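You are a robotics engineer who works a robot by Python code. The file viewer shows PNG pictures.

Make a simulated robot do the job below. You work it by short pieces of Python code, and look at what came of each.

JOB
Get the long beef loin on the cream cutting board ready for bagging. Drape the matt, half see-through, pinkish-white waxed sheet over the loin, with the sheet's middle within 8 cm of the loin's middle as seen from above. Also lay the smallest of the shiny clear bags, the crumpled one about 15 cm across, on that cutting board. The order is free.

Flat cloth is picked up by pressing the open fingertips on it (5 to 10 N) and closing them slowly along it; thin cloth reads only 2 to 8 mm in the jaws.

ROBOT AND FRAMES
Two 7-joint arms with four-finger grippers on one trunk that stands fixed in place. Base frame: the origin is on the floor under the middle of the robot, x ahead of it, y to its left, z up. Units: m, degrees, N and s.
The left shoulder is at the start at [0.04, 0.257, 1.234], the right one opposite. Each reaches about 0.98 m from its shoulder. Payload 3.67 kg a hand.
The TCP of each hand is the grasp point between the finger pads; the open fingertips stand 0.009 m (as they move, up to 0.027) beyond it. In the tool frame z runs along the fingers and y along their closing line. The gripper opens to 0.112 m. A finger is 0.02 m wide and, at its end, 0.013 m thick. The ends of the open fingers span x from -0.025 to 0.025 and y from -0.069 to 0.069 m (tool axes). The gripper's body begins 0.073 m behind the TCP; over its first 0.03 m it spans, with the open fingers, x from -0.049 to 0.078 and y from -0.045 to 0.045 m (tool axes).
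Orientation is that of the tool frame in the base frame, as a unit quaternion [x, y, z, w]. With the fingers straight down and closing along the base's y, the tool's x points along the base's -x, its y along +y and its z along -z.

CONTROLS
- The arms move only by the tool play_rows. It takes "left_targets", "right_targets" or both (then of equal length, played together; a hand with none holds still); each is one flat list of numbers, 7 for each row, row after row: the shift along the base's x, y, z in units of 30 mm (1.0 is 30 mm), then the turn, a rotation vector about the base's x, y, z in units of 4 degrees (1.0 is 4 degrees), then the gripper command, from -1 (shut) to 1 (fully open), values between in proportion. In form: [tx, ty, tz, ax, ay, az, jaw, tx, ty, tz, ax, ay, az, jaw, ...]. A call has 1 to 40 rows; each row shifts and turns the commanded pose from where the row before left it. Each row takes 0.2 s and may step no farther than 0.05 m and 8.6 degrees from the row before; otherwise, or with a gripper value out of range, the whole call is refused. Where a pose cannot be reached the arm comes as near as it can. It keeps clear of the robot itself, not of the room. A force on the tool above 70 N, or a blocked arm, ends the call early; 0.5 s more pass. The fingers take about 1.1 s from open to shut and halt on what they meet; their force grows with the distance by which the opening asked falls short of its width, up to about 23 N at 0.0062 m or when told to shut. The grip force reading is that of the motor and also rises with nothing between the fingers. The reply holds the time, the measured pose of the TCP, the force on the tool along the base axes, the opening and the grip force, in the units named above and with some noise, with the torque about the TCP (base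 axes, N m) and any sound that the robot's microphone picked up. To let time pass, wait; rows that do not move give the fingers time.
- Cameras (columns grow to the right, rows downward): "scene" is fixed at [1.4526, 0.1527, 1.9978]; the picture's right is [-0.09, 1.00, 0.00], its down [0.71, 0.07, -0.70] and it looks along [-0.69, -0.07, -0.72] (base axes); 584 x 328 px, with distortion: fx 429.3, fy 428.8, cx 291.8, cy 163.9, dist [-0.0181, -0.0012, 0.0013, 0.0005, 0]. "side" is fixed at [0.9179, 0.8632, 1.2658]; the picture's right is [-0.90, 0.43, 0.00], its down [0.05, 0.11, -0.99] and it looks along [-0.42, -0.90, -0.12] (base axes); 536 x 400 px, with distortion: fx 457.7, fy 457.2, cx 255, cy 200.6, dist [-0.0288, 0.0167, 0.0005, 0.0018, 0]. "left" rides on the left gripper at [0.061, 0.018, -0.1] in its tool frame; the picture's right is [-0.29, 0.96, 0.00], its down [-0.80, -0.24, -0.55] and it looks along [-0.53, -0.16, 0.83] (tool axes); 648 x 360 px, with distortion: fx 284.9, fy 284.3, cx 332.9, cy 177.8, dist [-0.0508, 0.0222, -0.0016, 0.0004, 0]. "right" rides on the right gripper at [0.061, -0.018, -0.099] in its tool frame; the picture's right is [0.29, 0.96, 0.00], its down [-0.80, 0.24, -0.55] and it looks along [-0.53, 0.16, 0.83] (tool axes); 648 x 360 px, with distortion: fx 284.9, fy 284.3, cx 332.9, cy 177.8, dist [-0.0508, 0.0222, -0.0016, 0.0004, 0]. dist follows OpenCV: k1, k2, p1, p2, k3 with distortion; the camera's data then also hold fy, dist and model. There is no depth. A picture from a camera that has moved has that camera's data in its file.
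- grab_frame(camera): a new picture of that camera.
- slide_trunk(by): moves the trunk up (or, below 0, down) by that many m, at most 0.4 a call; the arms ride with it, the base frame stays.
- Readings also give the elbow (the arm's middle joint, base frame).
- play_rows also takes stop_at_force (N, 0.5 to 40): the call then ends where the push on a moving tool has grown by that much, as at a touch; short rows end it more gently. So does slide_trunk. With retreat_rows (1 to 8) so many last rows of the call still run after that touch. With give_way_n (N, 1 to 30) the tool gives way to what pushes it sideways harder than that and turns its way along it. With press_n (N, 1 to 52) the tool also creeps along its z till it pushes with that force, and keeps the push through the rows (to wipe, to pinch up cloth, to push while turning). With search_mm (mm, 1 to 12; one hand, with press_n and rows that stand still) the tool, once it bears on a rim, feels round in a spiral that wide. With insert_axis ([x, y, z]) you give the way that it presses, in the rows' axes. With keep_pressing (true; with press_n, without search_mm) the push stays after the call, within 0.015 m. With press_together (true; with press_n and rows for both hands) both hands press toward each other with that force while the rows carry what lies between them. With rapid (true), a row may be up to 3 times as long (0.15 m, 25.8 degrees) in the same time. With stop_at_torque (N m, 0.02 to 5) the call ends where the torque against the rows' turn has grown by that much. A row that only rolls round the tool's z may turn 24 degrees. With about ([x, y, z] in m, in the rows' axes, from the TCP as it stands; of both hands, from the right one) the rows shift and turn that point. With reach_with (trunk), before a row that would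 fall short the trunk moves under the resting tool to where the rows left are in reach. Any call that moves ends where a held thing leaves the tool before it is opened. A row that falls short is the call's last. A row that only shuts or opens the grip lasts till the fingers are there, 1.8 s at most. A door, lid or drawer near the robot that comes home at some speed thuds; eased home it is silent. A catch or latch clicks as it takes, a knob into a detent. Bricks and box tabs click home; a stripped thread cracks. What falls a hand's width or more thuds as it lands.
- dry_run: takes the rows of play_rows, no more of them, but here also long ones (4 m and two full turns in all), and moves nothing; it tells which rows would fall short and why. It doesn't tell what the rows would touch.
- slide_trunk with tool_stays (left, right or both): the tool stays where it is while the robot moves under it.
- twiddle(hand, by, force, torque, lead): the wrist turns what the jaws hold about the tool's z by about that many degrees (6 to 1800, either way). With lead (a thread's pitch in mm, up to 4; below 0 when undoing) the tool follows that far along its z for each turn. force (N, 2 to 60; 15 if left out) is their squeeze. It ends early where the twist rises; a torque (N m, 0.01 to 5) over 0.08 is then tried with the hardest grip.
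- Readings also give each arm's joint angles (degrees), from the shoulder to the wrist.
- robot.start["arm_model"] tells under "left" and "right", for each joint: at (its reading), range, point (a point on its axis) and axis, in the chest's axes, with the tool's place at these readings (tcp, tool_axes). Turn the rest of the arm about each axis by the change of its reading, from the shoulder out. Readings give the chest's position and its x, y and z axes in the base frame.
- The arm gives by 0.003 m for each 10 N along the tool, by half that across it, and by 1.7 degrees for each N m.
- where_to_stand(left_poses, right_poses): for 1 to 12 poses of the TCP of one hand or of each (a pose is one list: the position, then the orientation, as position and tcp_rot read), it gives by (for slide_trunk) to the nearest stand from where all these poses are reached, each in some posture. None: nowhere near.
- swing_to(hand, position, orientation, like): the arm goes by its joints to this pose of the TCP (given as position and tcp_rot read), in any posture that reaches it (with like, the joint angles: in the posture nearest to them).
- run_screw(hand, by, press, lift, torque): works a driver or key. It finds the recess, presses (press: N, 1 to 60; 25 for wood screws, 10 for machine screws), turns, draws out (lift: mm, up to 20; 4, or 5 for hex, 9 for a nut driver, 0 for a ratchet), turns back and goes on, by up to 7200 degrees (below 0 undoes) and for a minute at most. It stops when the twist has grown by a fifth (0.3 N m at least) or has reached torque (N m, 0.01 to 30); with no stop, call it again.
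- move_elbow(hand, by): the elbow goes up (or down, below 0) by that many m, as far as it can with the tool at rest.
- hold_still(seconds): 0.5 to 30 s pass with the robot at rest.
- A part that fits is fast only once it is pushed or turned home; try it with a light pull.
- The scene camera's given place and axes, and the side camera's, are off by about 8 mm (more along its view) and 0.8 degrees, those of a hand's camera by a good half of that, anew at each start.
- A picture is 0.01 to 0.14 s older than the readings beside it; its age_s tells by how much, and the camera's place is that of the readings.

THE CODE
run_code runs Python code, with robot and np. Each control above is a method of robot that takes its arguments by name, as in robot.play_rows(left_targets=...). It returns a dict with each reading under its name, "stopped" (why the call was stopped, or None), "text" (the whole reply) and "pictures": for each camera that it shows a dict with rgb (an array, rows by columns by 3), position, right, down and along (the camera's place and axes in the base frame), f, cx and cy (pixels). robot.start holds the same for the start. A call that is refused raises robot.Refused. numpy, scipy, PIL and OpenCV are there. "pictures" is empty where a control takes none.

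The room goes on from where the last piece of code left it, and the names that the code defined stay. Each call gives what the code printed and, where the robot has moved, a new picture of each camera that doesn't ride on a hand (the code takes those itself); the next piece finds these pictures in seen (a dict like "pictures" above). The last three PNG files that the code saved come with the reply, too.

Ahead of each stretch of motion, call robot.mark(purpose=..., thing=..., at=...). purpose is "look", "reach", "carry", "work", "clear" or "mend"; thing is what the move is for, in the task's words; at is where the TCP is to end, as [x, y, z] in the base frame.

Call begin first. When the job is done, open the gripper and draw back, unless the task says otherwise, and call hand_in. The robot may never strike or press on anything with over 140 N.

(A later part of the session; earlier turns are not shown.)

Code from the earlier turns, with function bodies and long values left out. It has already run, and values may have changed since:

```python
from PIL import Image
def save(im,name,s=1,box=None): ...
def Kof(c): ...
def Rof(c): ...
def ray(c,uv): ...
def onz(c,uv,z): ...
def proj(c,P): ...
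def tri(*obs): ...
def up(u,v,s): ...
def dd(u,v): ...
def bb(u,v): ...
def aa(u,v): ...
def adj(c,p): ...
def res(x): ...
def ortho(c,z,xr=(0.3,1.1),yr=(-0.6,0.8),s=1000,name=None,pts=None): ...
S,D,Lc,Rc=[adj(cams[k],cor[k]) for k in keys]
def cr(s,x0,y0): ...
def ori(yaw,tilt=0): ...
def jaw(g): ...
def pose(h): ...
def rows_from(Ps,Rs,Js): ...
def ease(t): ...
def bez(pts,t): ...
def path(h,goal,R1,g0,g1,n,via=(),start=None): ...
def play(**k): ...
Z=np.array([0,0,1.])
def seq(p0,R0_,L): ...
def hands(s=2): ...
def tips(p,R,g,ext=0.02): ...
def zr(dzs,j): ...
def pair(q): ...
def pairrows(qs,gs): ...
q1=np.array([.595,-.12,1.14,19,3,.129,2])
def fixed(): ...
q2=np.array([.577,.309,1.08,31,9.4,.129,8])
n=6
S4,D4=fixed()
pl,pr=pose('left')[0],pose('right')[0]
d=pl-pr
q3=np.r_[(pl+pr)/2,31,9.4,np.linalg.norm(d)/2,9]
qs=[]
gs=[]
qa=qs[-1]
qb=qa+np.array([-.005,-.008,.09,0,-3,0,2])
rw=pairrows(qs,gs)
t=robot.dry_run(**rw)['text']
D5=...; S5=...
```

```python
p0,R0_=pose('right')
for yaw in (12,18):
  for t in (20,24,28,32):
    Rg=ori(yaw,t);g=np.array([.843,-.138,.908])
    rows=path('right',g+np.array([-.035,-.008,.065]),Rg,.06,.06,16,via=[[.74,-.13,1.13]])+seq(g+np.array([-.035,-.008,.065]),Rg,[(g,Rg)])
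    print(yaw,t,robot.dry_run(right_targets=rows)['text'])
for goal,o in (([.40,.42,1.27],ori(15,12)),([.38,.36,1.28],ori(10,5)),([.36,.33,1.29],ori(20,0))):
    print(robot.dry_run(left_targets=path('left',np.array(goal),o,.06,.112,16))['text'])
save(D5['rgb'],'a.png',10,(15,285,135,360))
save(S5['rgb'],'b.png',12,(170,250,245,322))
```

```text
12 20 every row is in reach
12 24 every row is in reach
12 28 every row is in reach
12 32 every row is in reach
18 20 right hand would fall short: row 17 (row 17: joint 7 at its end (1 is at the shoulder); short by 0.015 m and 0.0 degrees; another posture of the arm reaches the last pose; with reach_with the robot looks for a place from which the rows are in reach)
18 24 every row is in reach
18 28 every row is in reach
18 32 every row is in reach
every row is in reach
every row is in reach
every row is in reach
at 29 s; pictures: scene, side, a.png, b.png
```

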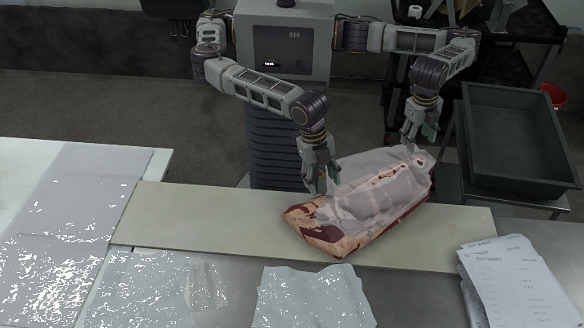

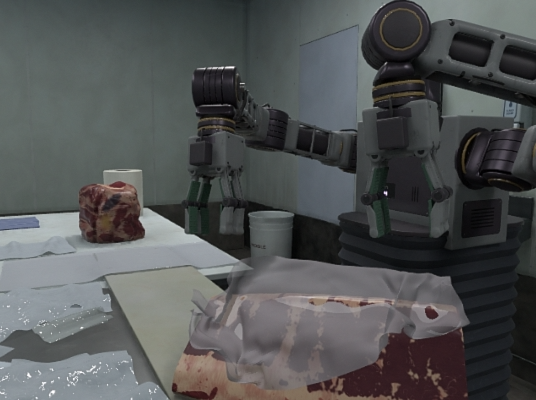

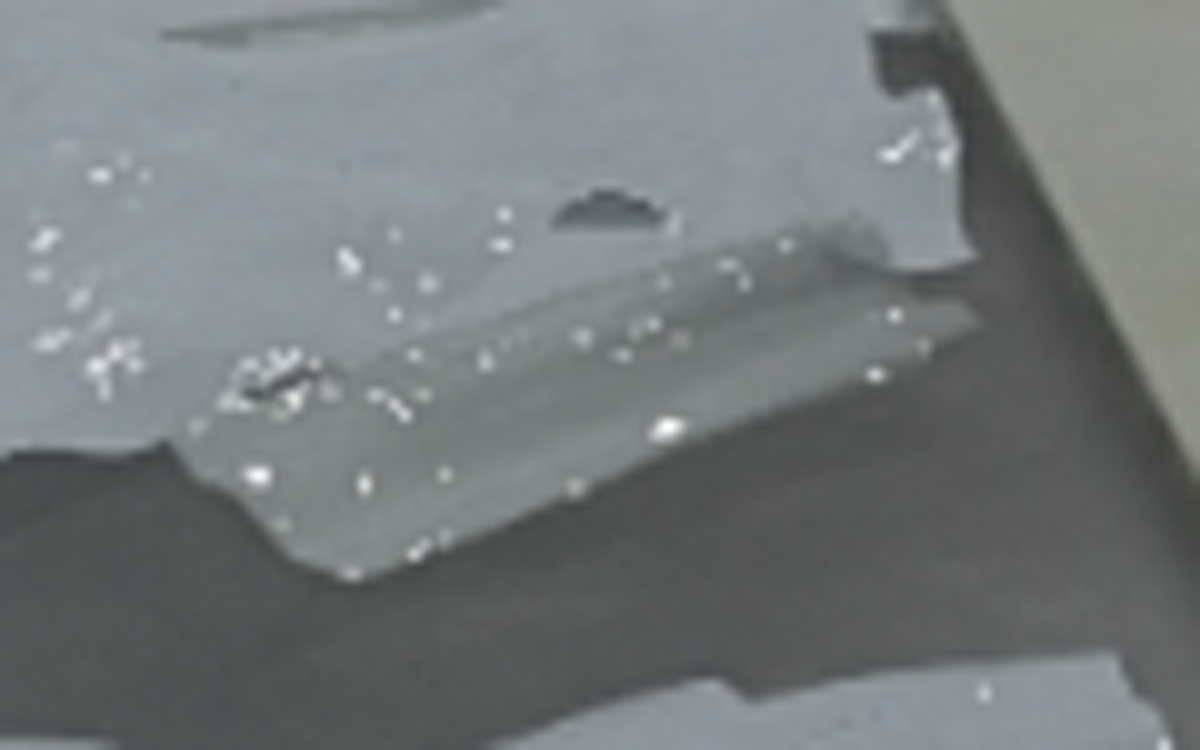

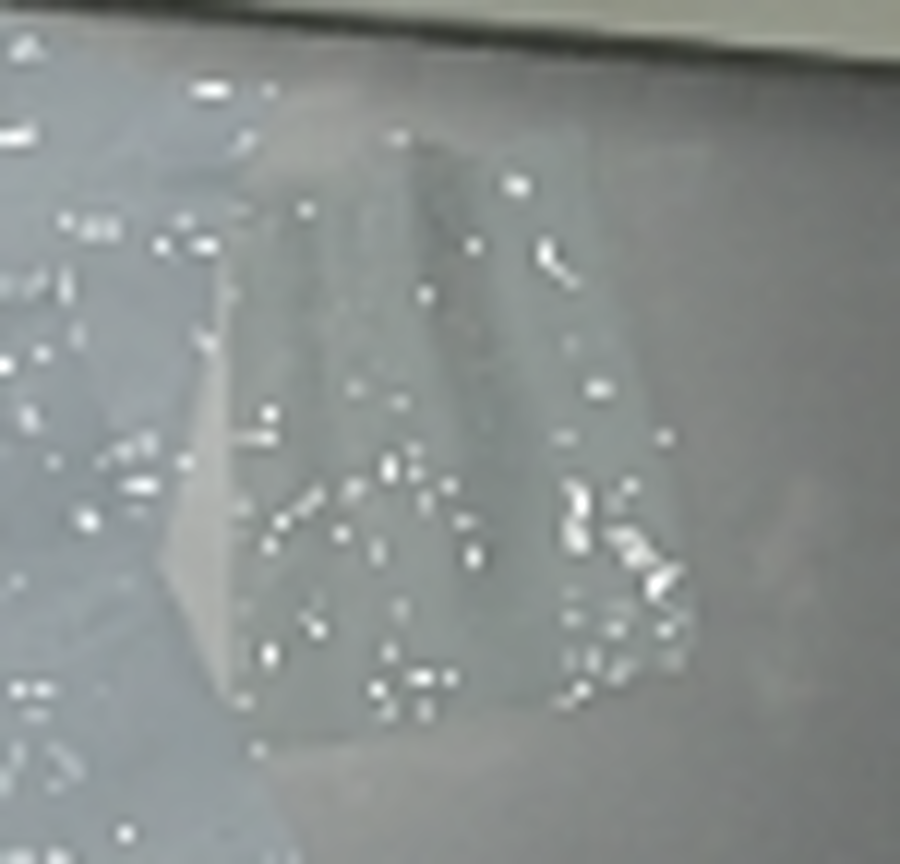

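```python
Rg=ori(16,23);gB=np.array([.843,-.138,.908]);pre=gB+np.array([-.012,-.003,.055])
rt=path('right',pre,Rg,.06,.06,16,via=[[.75,-.13,1.13]])
lt=path('left',np.array([.41,.38,1.27]),ori(22,6),.06,.112,16,via=[[.49,.43,1.26]])
t=robot.dry_run(left_targets=lt,right_targets=rt)['text'];print(t)
if 'every row' in t:
    robot.mark(purpose='reach',thing='smallest clear bag',at=list(gB))
    r=play(left_targets=lt,right_targets=rt)
    S6,D6=fixed();H6=hands(2)
    save(D6['rgb'],'b.png',4,(150,210,500,400))
```

```text
every row is in reach
t: 32.9
left_position: [0.4101, 0.3811, 1.2702]
left_tcp_rot: [-0.189, 0.981, 0.007, 0.051]
left_ft_force: [0.3, -0.1, -0.2]
left_torque: [-0.01, -0.02, 0.04]
left_finger_gap: 0.1097
left_grasp_force: 0.0
left_joint angles: [123.8, 79.2, -86.5, 118.1, -71.1, 115.8, -115.4]
left_elbow: [0.1206, 0.5948, 1.2885]
right_position: [0.8318, -0.1399, 0.9628]
right_tcp_rot: [-0.137, 0.971, 0.026, 0.196]
right_ft_force: [-0.2, -0.4, 0.5]
right_torque: [0.03, -0.01, 0.05]
right_finger_gap: 0.0597
right_grasp_force: 0.0
right_joint angles: [86.6, 18.3, -94.3, 48.3, -95.2, 61.6, -164.0]
right_elbow: [0.3831, -0.3358, 1.2128]
left joints allow a turn about the tool's z of: [50.0, -290.0]
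right joints allow a turn about the tool's z of: [340.0, 0.0]
trunk travel left (down, up): [-0.356, 0.158]
chest position: [0.0054, 0.0016, 1.2339]
chest axes: [[1.0, 0.0, -0.0048], [0.0, 1.0, -0.0013], [0.0048, 0.0013, 1.0]]
at 33 s; pictures: scene, side, left.png, right.png, b.png
```

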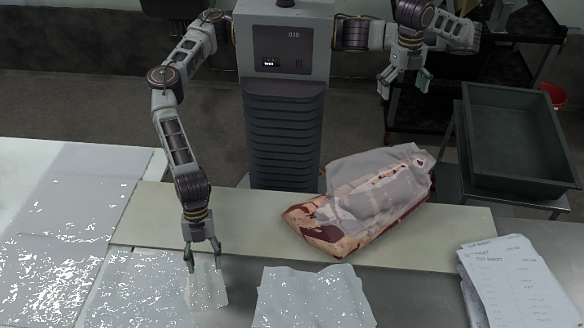

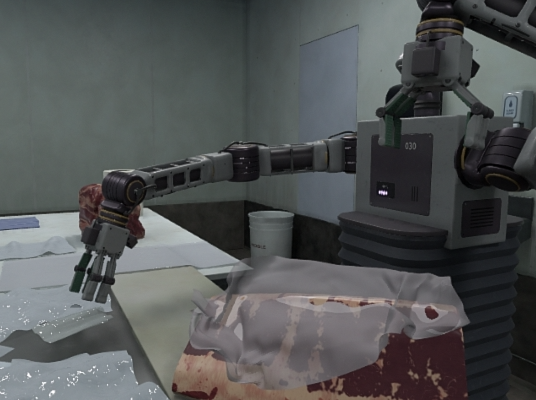

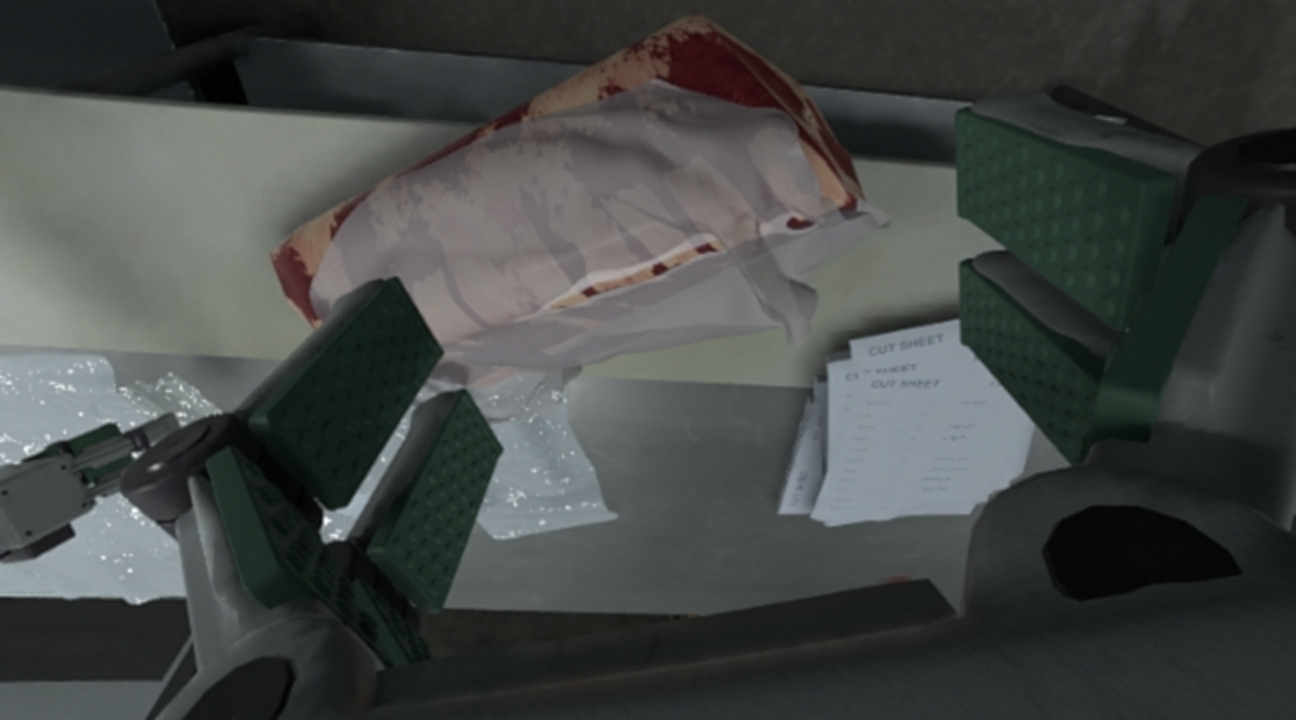

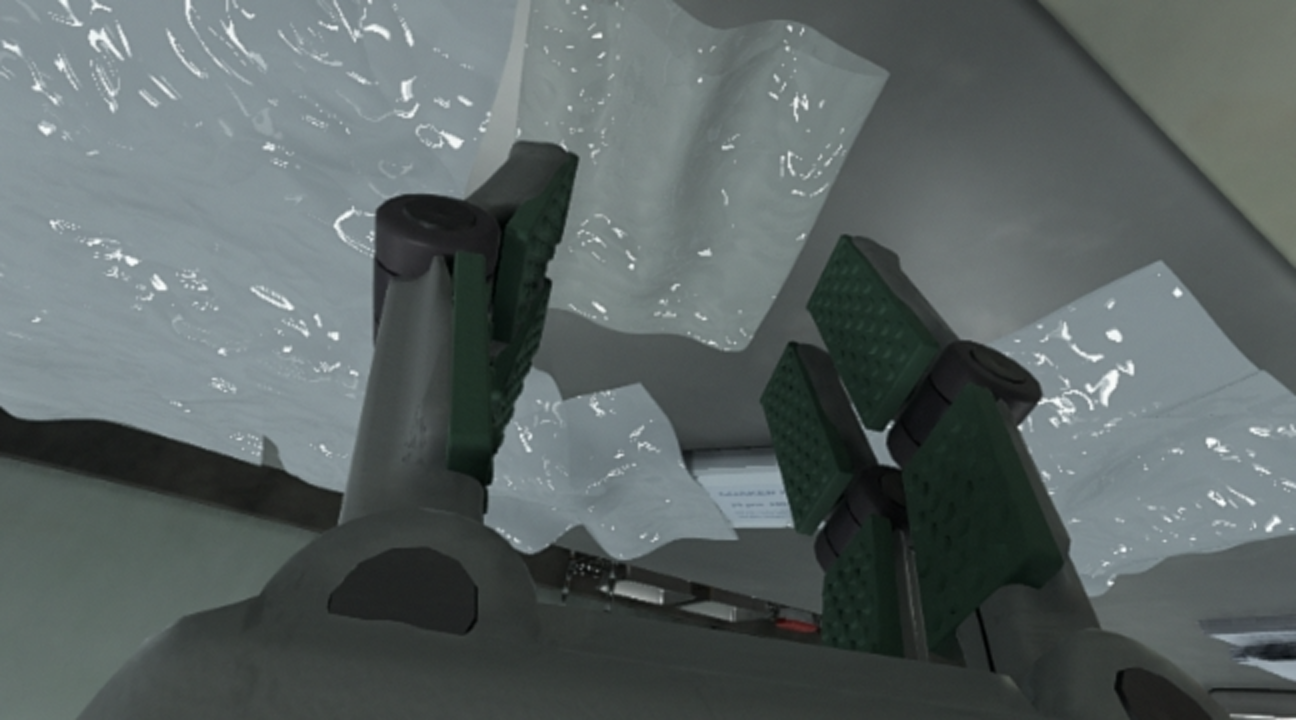

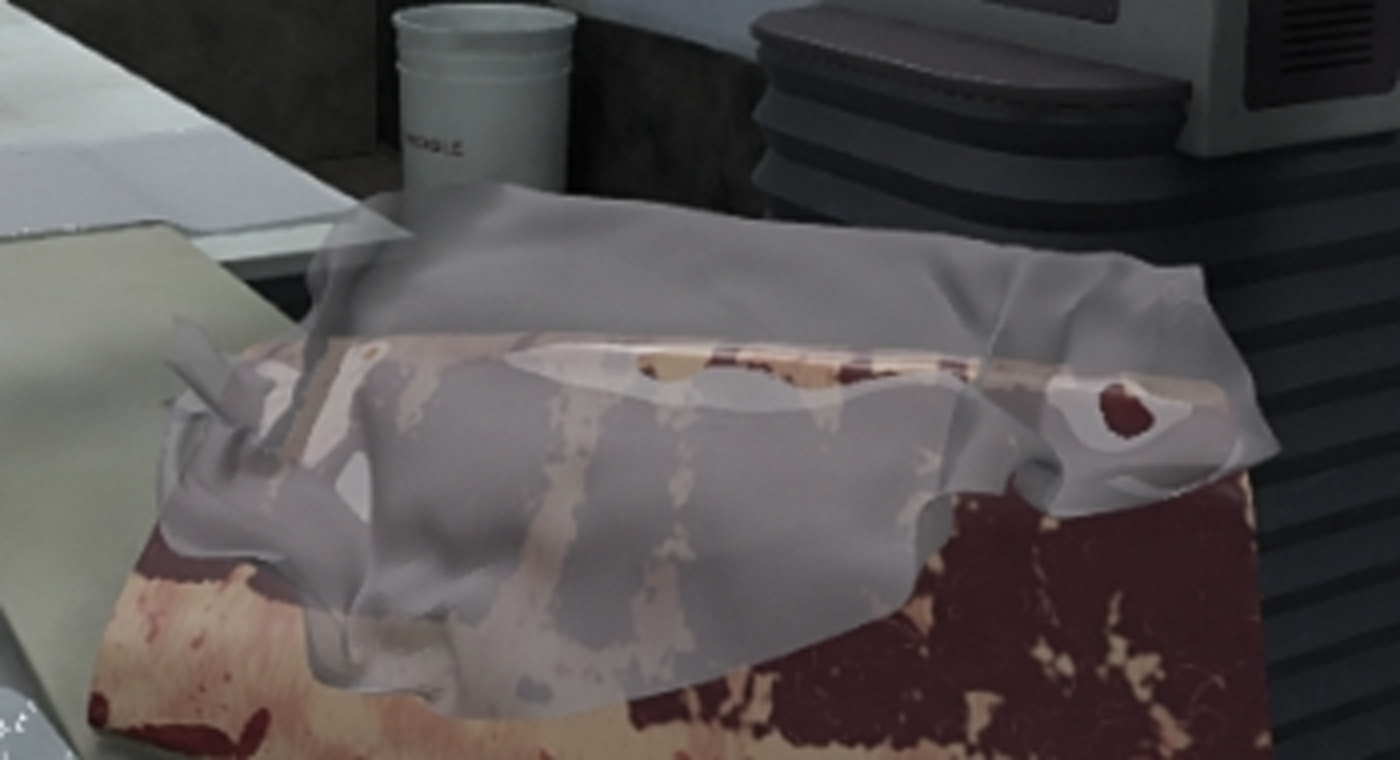

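```python
c6=H6['right']
print(tri((c6,up(889,73,2)),(D5,cr(10,15,285)(985,322)),(Rc,bb(650,903))))
print(tri((c6,up(745,349,2)),(D5,cr(10,15,285)(352,583)),(Rc,bb(696,1088))))
print(tri((c6,up(1161,260,2)),(D,dd(381,452)),(Rc,bb(921,939))))
gB=np.array([.846,-.139,.909])
ortho(c6,.878,(.74,1.0),(-.28,.0),3500,'a.png',tips(gB,Rg,.06,.025));print(np.array(tips(gB,Rg,.06,.025)).round(3))
```

```text
(array([ 0.7884, -0.1141,  0.8939]), [[-2.9, 0.8], [0.7, 0.0], [0.2, 0.2]])
(array([ 0.9169, -0.0593,  0.8816]), [[-2.9, 2.0], [0.7, 0.2], [0.5, -0.5]])
(array([0.7856, 0.0227, 0.8759]), [[-2.1, 2.4], [0.4, -0.1], [-0.0, -0.6]])
[[ 0.886 -0.159  0.896]
 [ 0.889 -0.171  0.896]
 [ 0.869 -0.101  0.896]
 [ 0.866 -0.089  0.896]
 [ 0.842 -0.171  0.876]
 [ 0.845 -0.184  0.876]
 [ 0.825 -0.114  0.876]
 [ 0.821 -0.101  0.876]]
at 33 s; pictures: a.png
```

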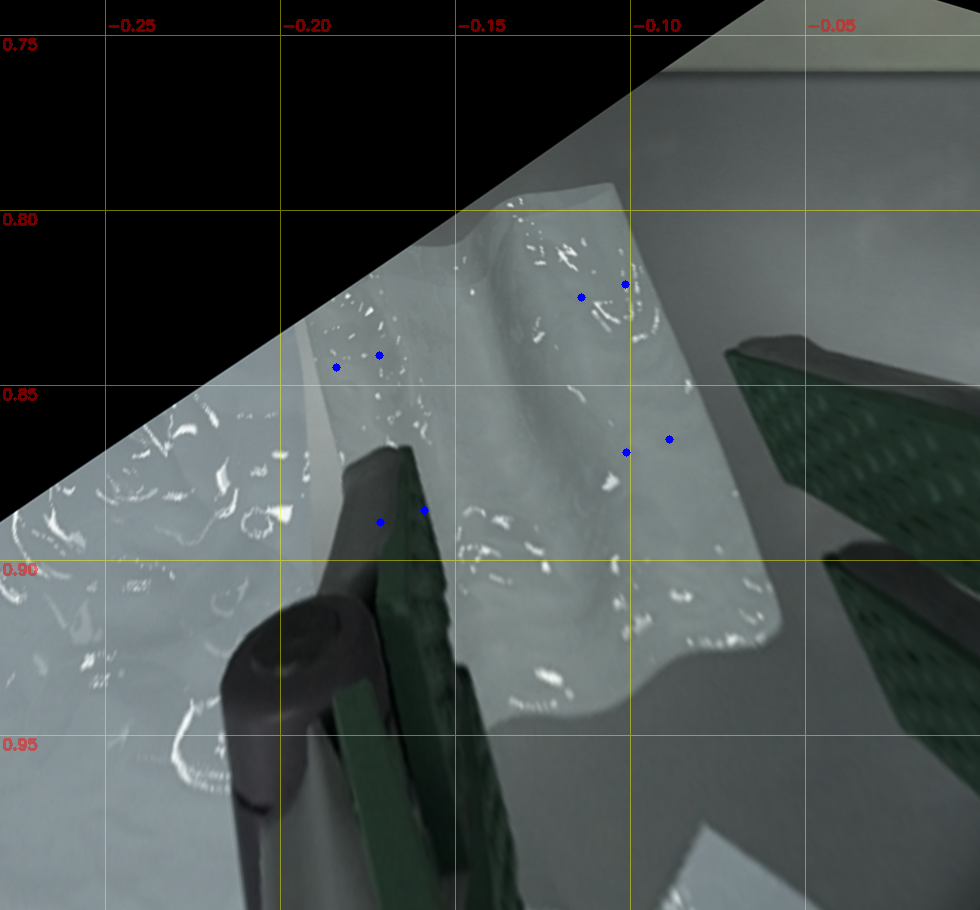

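```python
gB=np.array([.847,-.1395,.909])
rt=path('right',gB+np.array([0,0,.012]),Rg,.06,.06,6)+zr([0]*6,jaw(.06))
print(robot.dry_run(right_targets=path('right',gB-.005*Z,Rg,.06,.06,6))['text'])
robot.mark(purpose='reach',thing='smallest clear bag',at=list(gB))
try:
    r=play(right_targets=rt,press_n=6,insert_axis=[0,0,-1])
    c7=robot.grab_frame(camera='right')['pictures']['right'];save(c7['rgb'],'a.png',2)
    S7,D7=fixed();save(D7['rgb'],'b.png',8,(15,250,155,360))
except robot.Refused as e: print(e)
```

```text
every row is in reach
t: 35.5
left_position: [0.4106, 0.38, 1.2706]
left_tcp_rot: [-0.19, 0.981, 0.007, 0.051]
left_ft_force: [-0.8, 0.6, -1.3]
left_mean force: [-0.17, -0.39, -0.04]
left_torque: [0.02, 0.0, 0.03]
left_finger_gap: 0.1097
left_grasp_force: 0.0
left_joint angles: [123.8, 79.2, -86.5, 118.0, -71.1, 115.8, -115.3]
left_elbow: [0.1188, 0.5964, 1.2927]
right_position: [0.8475, -0.1399, 0.908]
right_tcp_rot: [-0.137, 0.97, 0.026, 0.198]
right_ft_force: [-0.4, 1.1, 5.4]
right_mean force: [0.29, -0.39, 6.86]
right_torque: [-0.21, 0.04, 0.0]
right_finger_gap: 0.0601
right_grasp_force: 0.7
right_joint angles: [81.9, 12.0, -93.8, 36.2, -94.4, 57.4, -170.1]
right_elbow: [0.3847, -0.3004, 1.1834]
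right joints allow a turn about the tool's z of: [340.0, 0.0]
trunk travel left (down, up): [-0.356, 0.158]
chest position: [0.0058, 0.0021, 1.2352]
chest axes: [[1.0, 0.0, -0.0042], [0.0, 1.0, -0.0015], [0.0042, 0.0015, 1.0]]
at 36 s; pictures: scene, side, a.png, b.png
```

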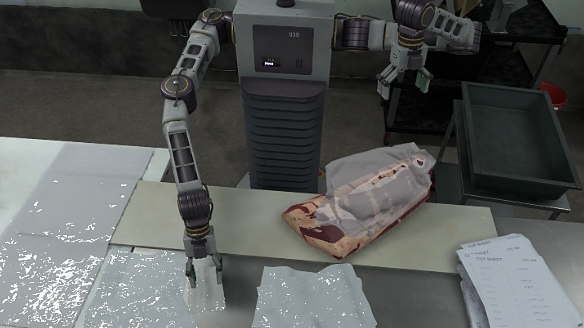

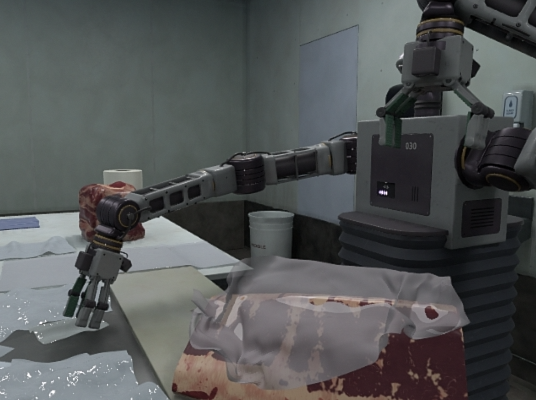

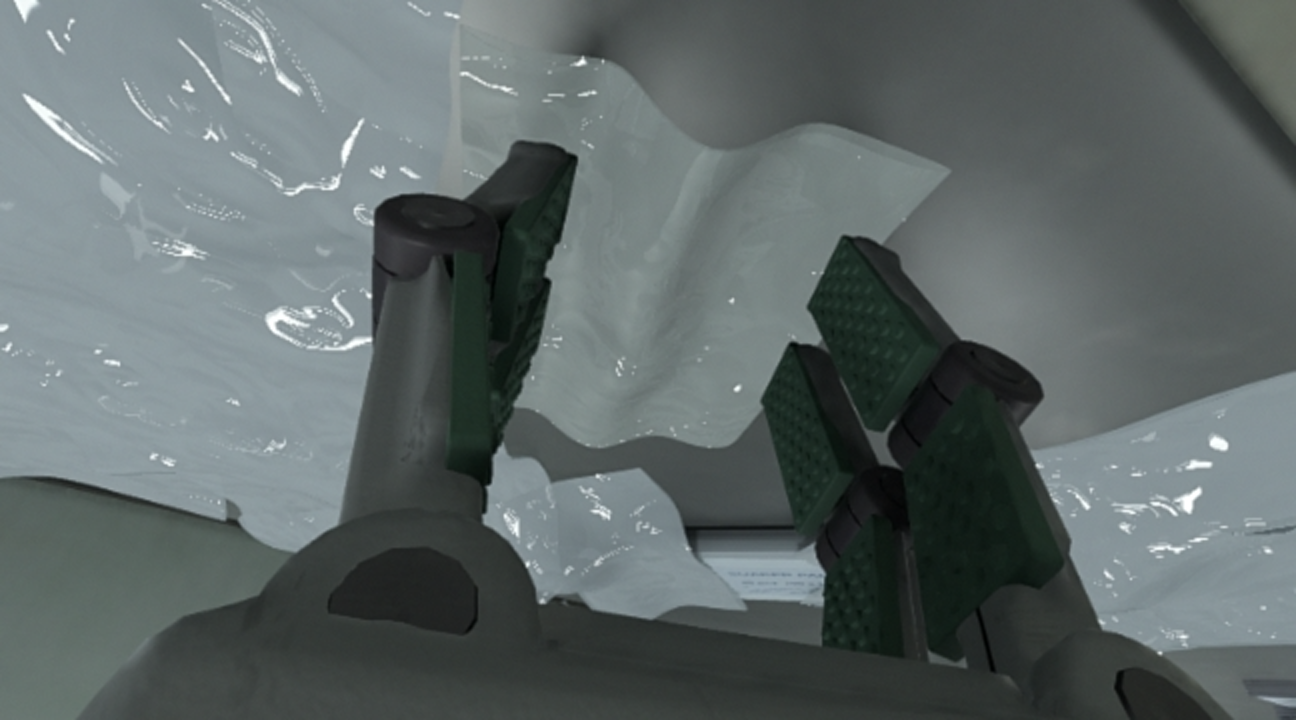

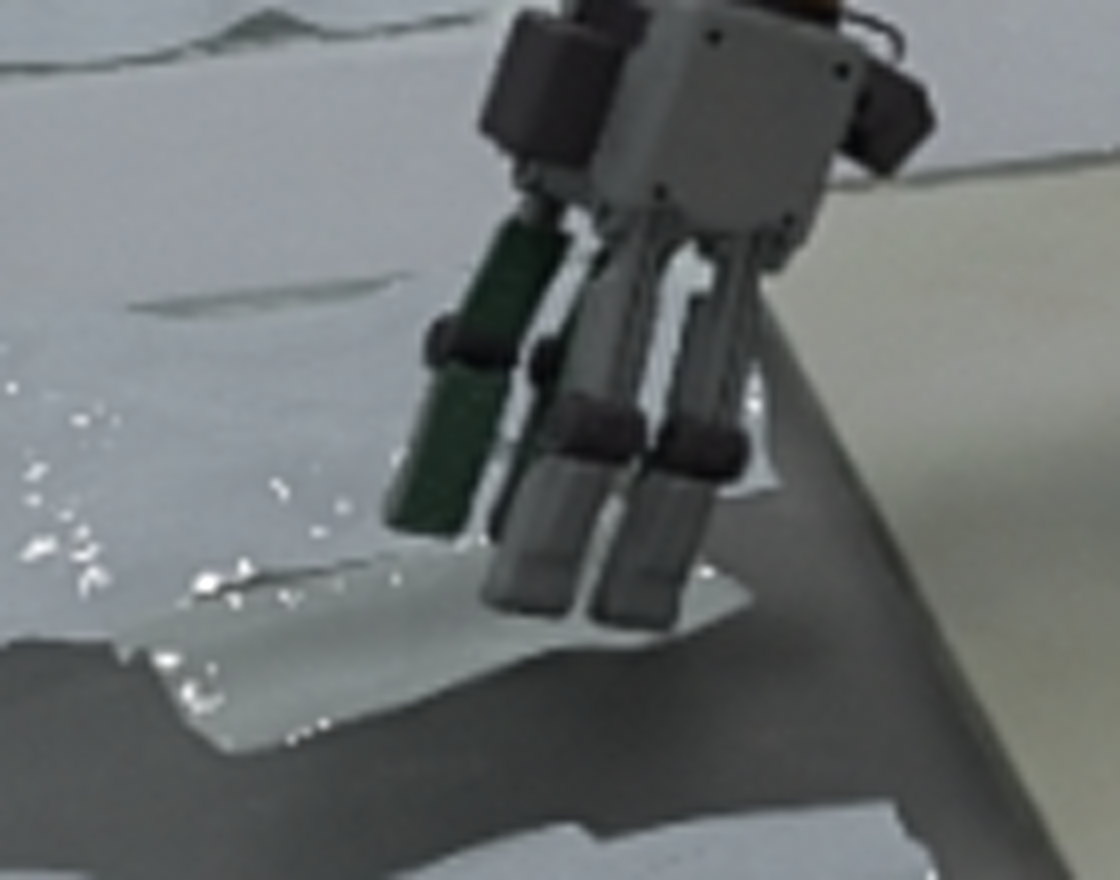

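```python
robot.mark(purpose='work',thing='smallest clear bag',at=list(gB))
rt=[]
for g in list(np.arange(.056,.0119,-.004))+[0.006,0,0,0]: rt+=[0,0,0,0,0,0,jaw(g)]
r=play(right_targets=rt,press_n=6,insert_axis=[0,0,-1])
c7=robot.grab_frame(camera='right')['pictures']['right'];save(c7['rgb'],'a.png',2)
S7,D7=fixed();save(D7['rgb'],'b.png',8,(15,250,155,360));save(D7['rgb'],'c.png',4,(150,210,500,400))
```

```text
t: 46.4
left_position: [0.4105, 0.38, 1.2708]
left_tcp_rot: [-0.19, 0.98, 0.008, 0.051]
left_ft_force: [0.9, 0.2, -0.2]
left_mean force: [0.08, 0.01, 0.01]
left_torque: [-0.01, -0.01, 0.0]
left_finger_gap: 0.1097
left_grasp_force: 0.1
left_joint angles: [123.8, 79.2, -86.4, 118.0, -71.1, 115.8, -115.3]
left_elbow: [0.1188, 0.5964, 1.2927]
right_position: [0.8475, -0.1396, 0.9082]
right_tcp_rot: [-0.135, 0.97, 0.029, 0.198]
right_ft_force: [0.9, -0.2, 6.6]
right_mean force: [0.27, -0.34, 5.99]
right_torque: [-0.06, 0.1, -0.02]
right_finger_gap: 0.0019
right_grasp_force: 23.2
right_joint angles: [81.8, 12.0, -93.7, 36.2, -94.3, 57.3, -170.0]
right_elbow: [0.3847, -0.3004, 1.1834]
right joints allow a turn about the tool's z of: [340.0, 0.0]
trunk travel left (down, up): [-0.356, 0.158]
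chest position: [0.0058, 0.002, 1.2352]
chest axes: [[1.0, 0.0, -0.0042], [0.0, 1.0, -0.0015], [0.0042, 0.0015, 1.0]]
at 46 s; pictures: scene, side, a.png, b.png, c.png
```

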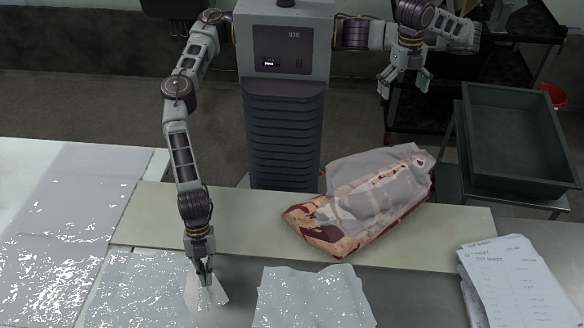

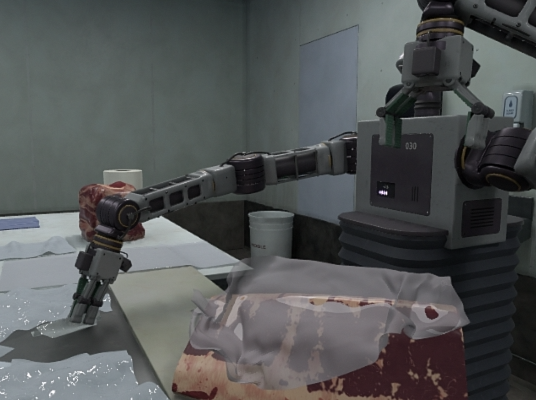

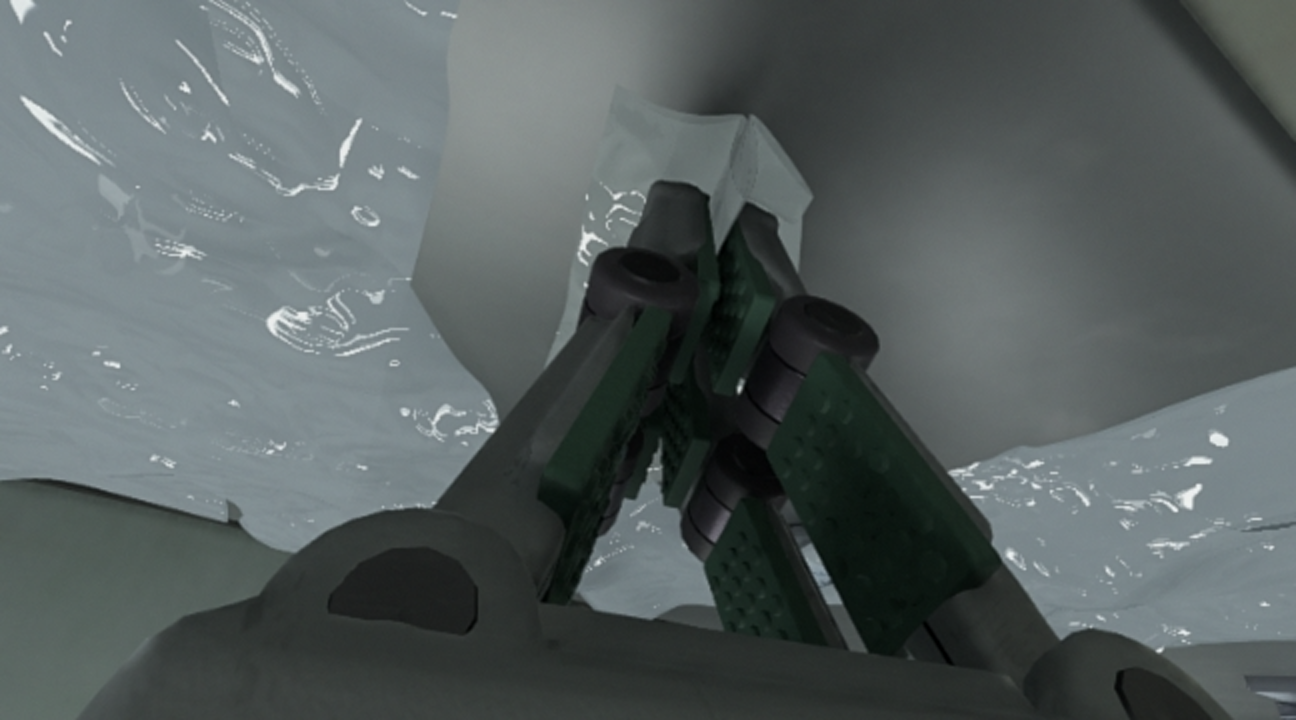

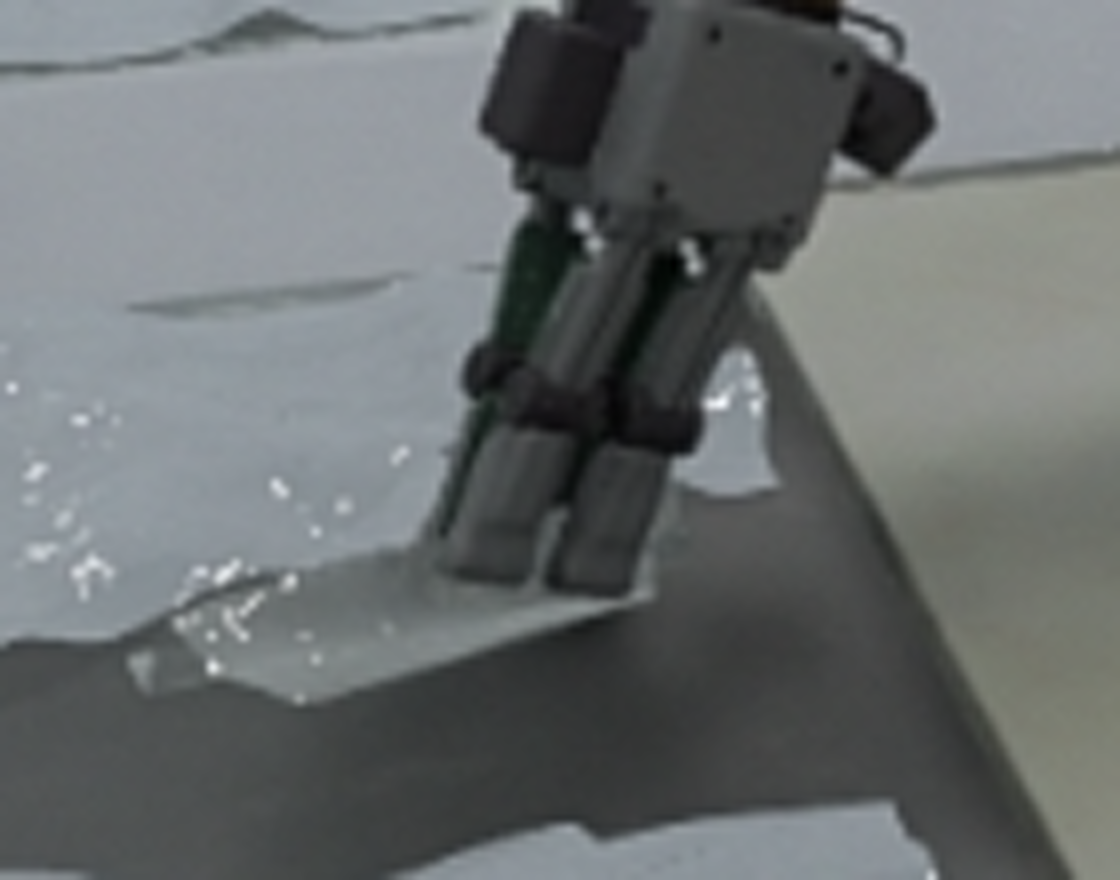

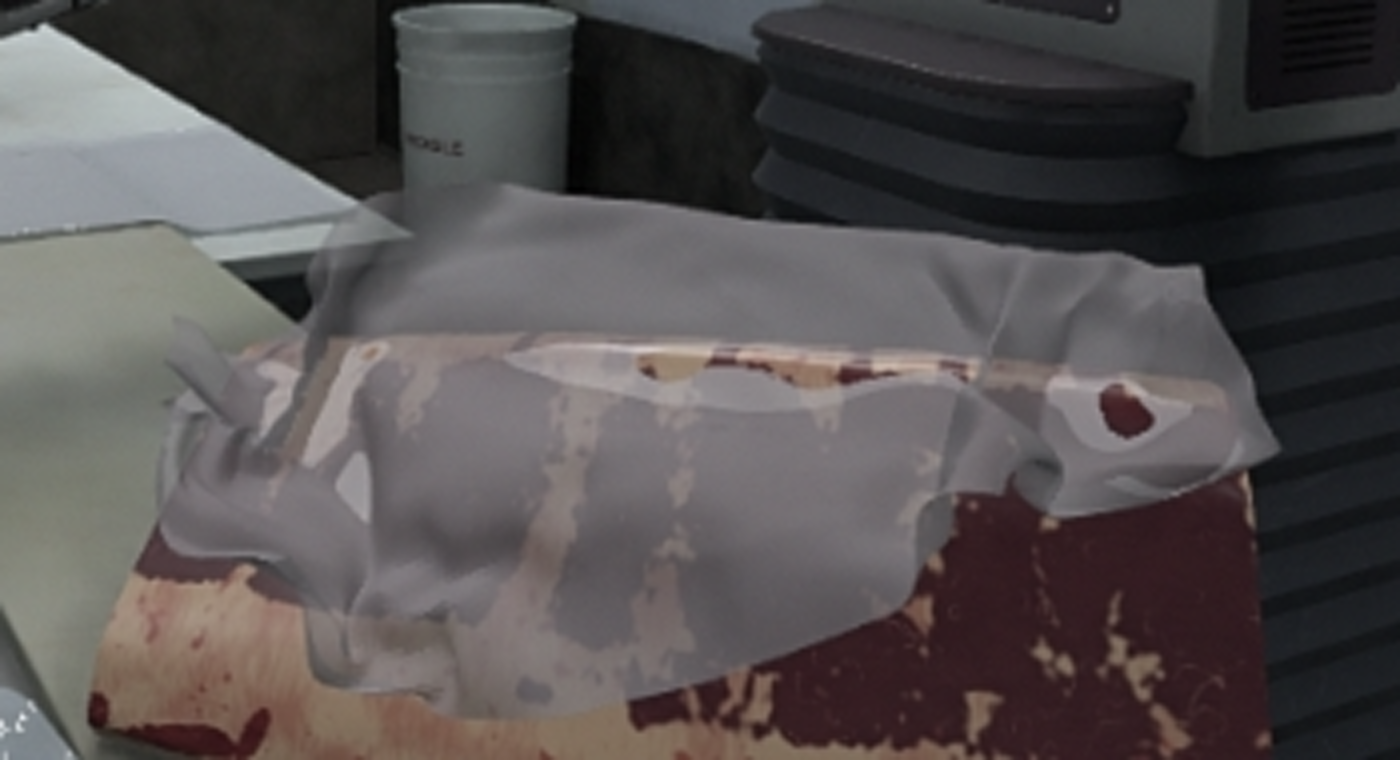

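```python
pB=np.array([.607,-.15,.926])
robot.mark(purpose='carry',thing='smallest clear bag',at=list(pB))
r=play(right_targets=path('right',np.array([.76,-.14,1.0]),ori(13,23),0,0,9,via=[[.843,-.135,.99]]))
c8=robot.grab_frame(camera='right')['pictures']['right'];save(c8['rgb'],'a.png',2)
S8,D8=fixed();save(D8['rgb'],'b.png',6,(15,210,215,360))
```

```text
t: 48.9
left_position: [0.411, 0.3799, 1.2706]
left_tcp_rot: [-0.189, 0.981, 0.008, 0.051]
left_ft_force: [0.1, -0.7, 0.0]
left_torque: [0.05, 0.04, 0.01]
left_finger_gap: 0.1097
left_grasp_force: 0.0
left_joint angles: [123.8, 79.2, -86.4, 118.0, -71.1, 115.8, -115.4]
left_elbow: [0.1169, 0.5949, 1.2922]
right_position: [0.7598, -0.1405, 0.997]
right_tcp_rot: [-0.114, 0.974, 0.022, 0.197]
right_ft_force: [-0.5, 0.1, -0.2]
right_torque: [0.01, 0.01, 0.0]
right_finger_gap: 0.0019
right_grasp_force: 23.3
right_joint angles: [91.2, 31.1, -96.0, 74.7, -100.2, 65.4, -146.6]
right_elbow: [0.3586, -0.4116, 1.2394]
right joints allow a turn about the tool's z of: [320.0, -20.0]
trunk travel left (down, up): [-0.357, 0.157]
chest position: [0.0063, 0.0012, 1.235]
chest axes: [[1.0, 0.0, -0.0046], [0.0, 1.0, -0.0011], [0.0046, 0.0011, 1.0]]
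at 49 s; pictures: scene, side, a.png, b.png
```

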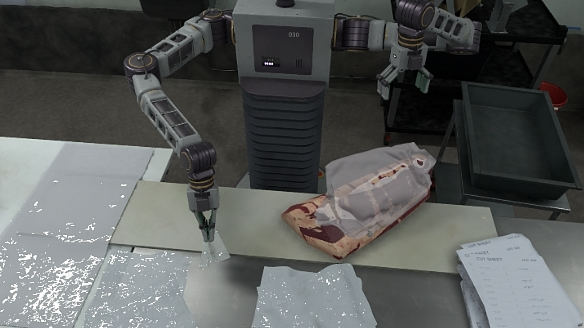

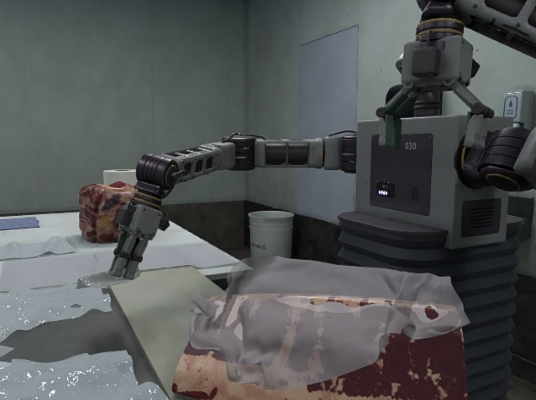

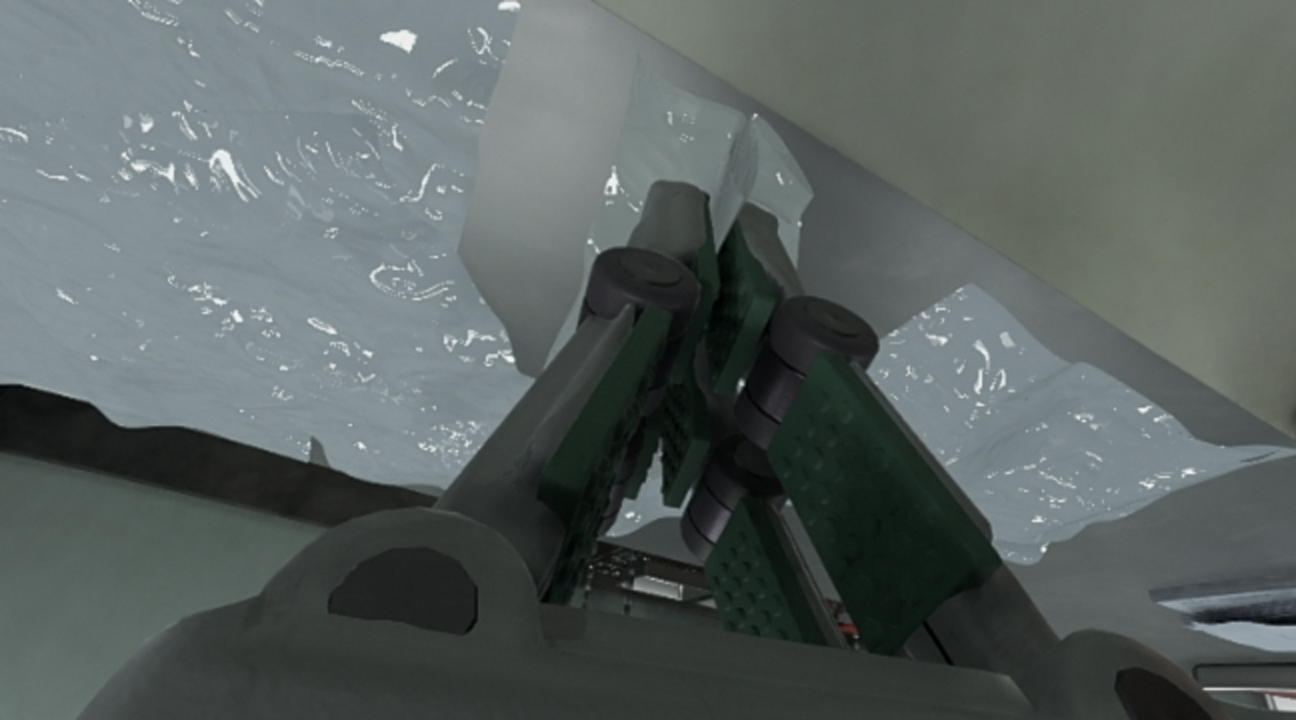

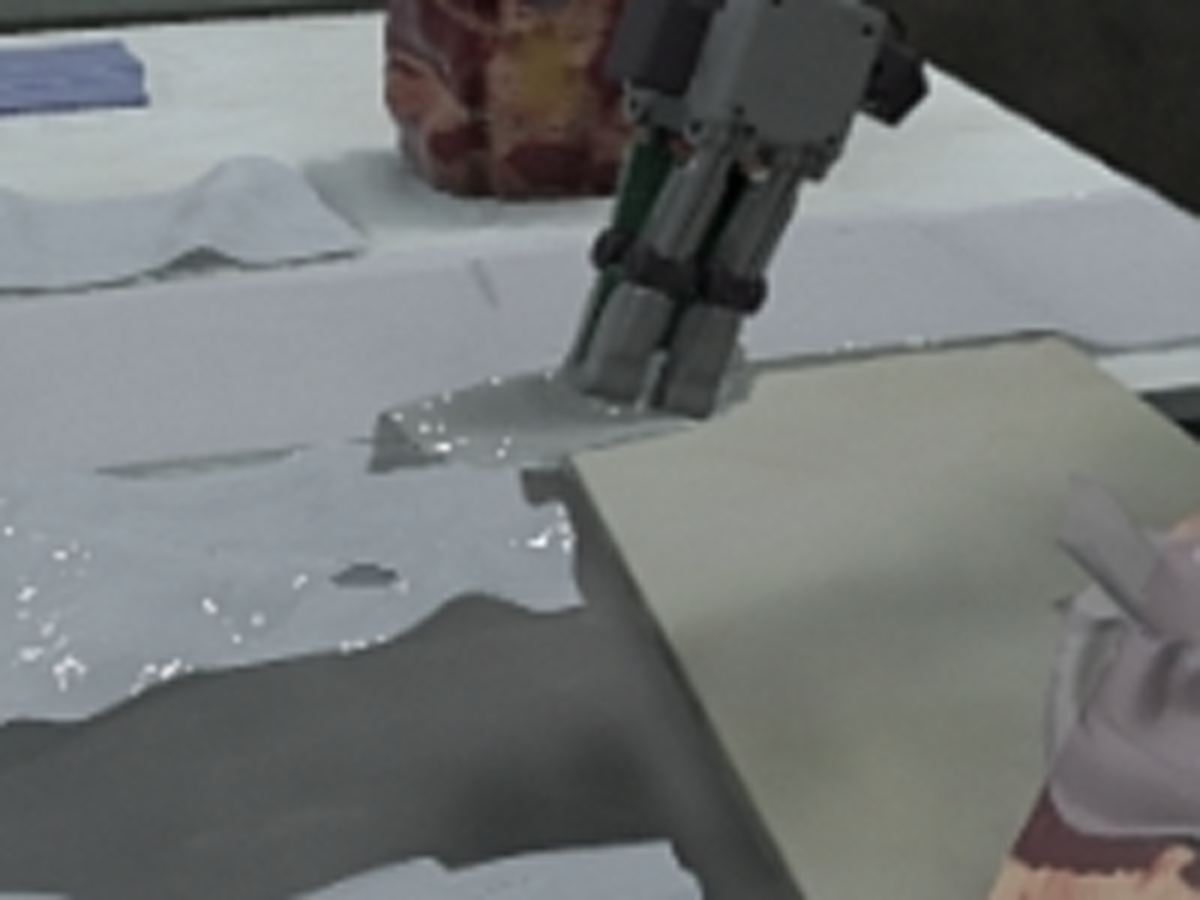

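```python
pB=np.array([.607,-.15,.928]);RB=ori(10,23)
rt=path('right',pB,RB,0,0,11,via=[[.615,-.15,1.0]])
t=robot.dry_run(right_targets=rt)['text'];print(t)
if 'every row' in t:
    robot.mark(purpose='carry',thing='smallest clear bag',at=list(pB))
    r=play(right_targets=rt)
    c8=robot.grab_frame(camera='right')['pictures']['right'];save(c8['rgb'],'a.png',2)
    S8,D8=fixed();save(D8['rgb'],'b.png',6,(75,210,275,360))
```

```text
every row is in reach
t: 51.5
left_position: [0.4108, 0.3797, 1.2707]
left_tcp_rot: [-0.189, 0.981, 0.008, 0.051]
left_ft_force: [0.2, -0.4, -0.7]
left_torque: [0.0, 0.03, -0.01]
left_finger_gap: 0.1097
left_grasp_force: 0.1
left_joint angles: [123.8, 79.2, -86.5, 117.9, -71.1, 115.8, -115.4]
left_elbow: [0.1169, 0.5949, 1.2922]
right_position: [0.6053, -0.15, 0.9285]
right_tcp_rot: [-0.085, 0.976, 0.017, 0.2]
right_ft_force: [-0.3, -0.8, -0.7]
right_torque: [0.0, -0.02, 0.0]
right_finger_gap: 0.0019
right_grasp_force: 22.8
right_joint angles: [88.9, 47.1, -102.5, 108.1, -115.1, 64.2, -121.6]
right_elbow: [0.3029, -0.4912, 1.2222]
right joints allow a turn about the tool's z of: [330.0, -50.0]
trunk travel left (down, up): [-0.357, 0.157]
chest position: [0.0051, 0.0011, 1.2342]
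chest axes: [[1.0, 0.0, -0.004], [0.0, 1.0, -0.0008], [0.004, 0.0008, 1.0]]
at 52 s; pictures: scene, side, a.png, b.png
```

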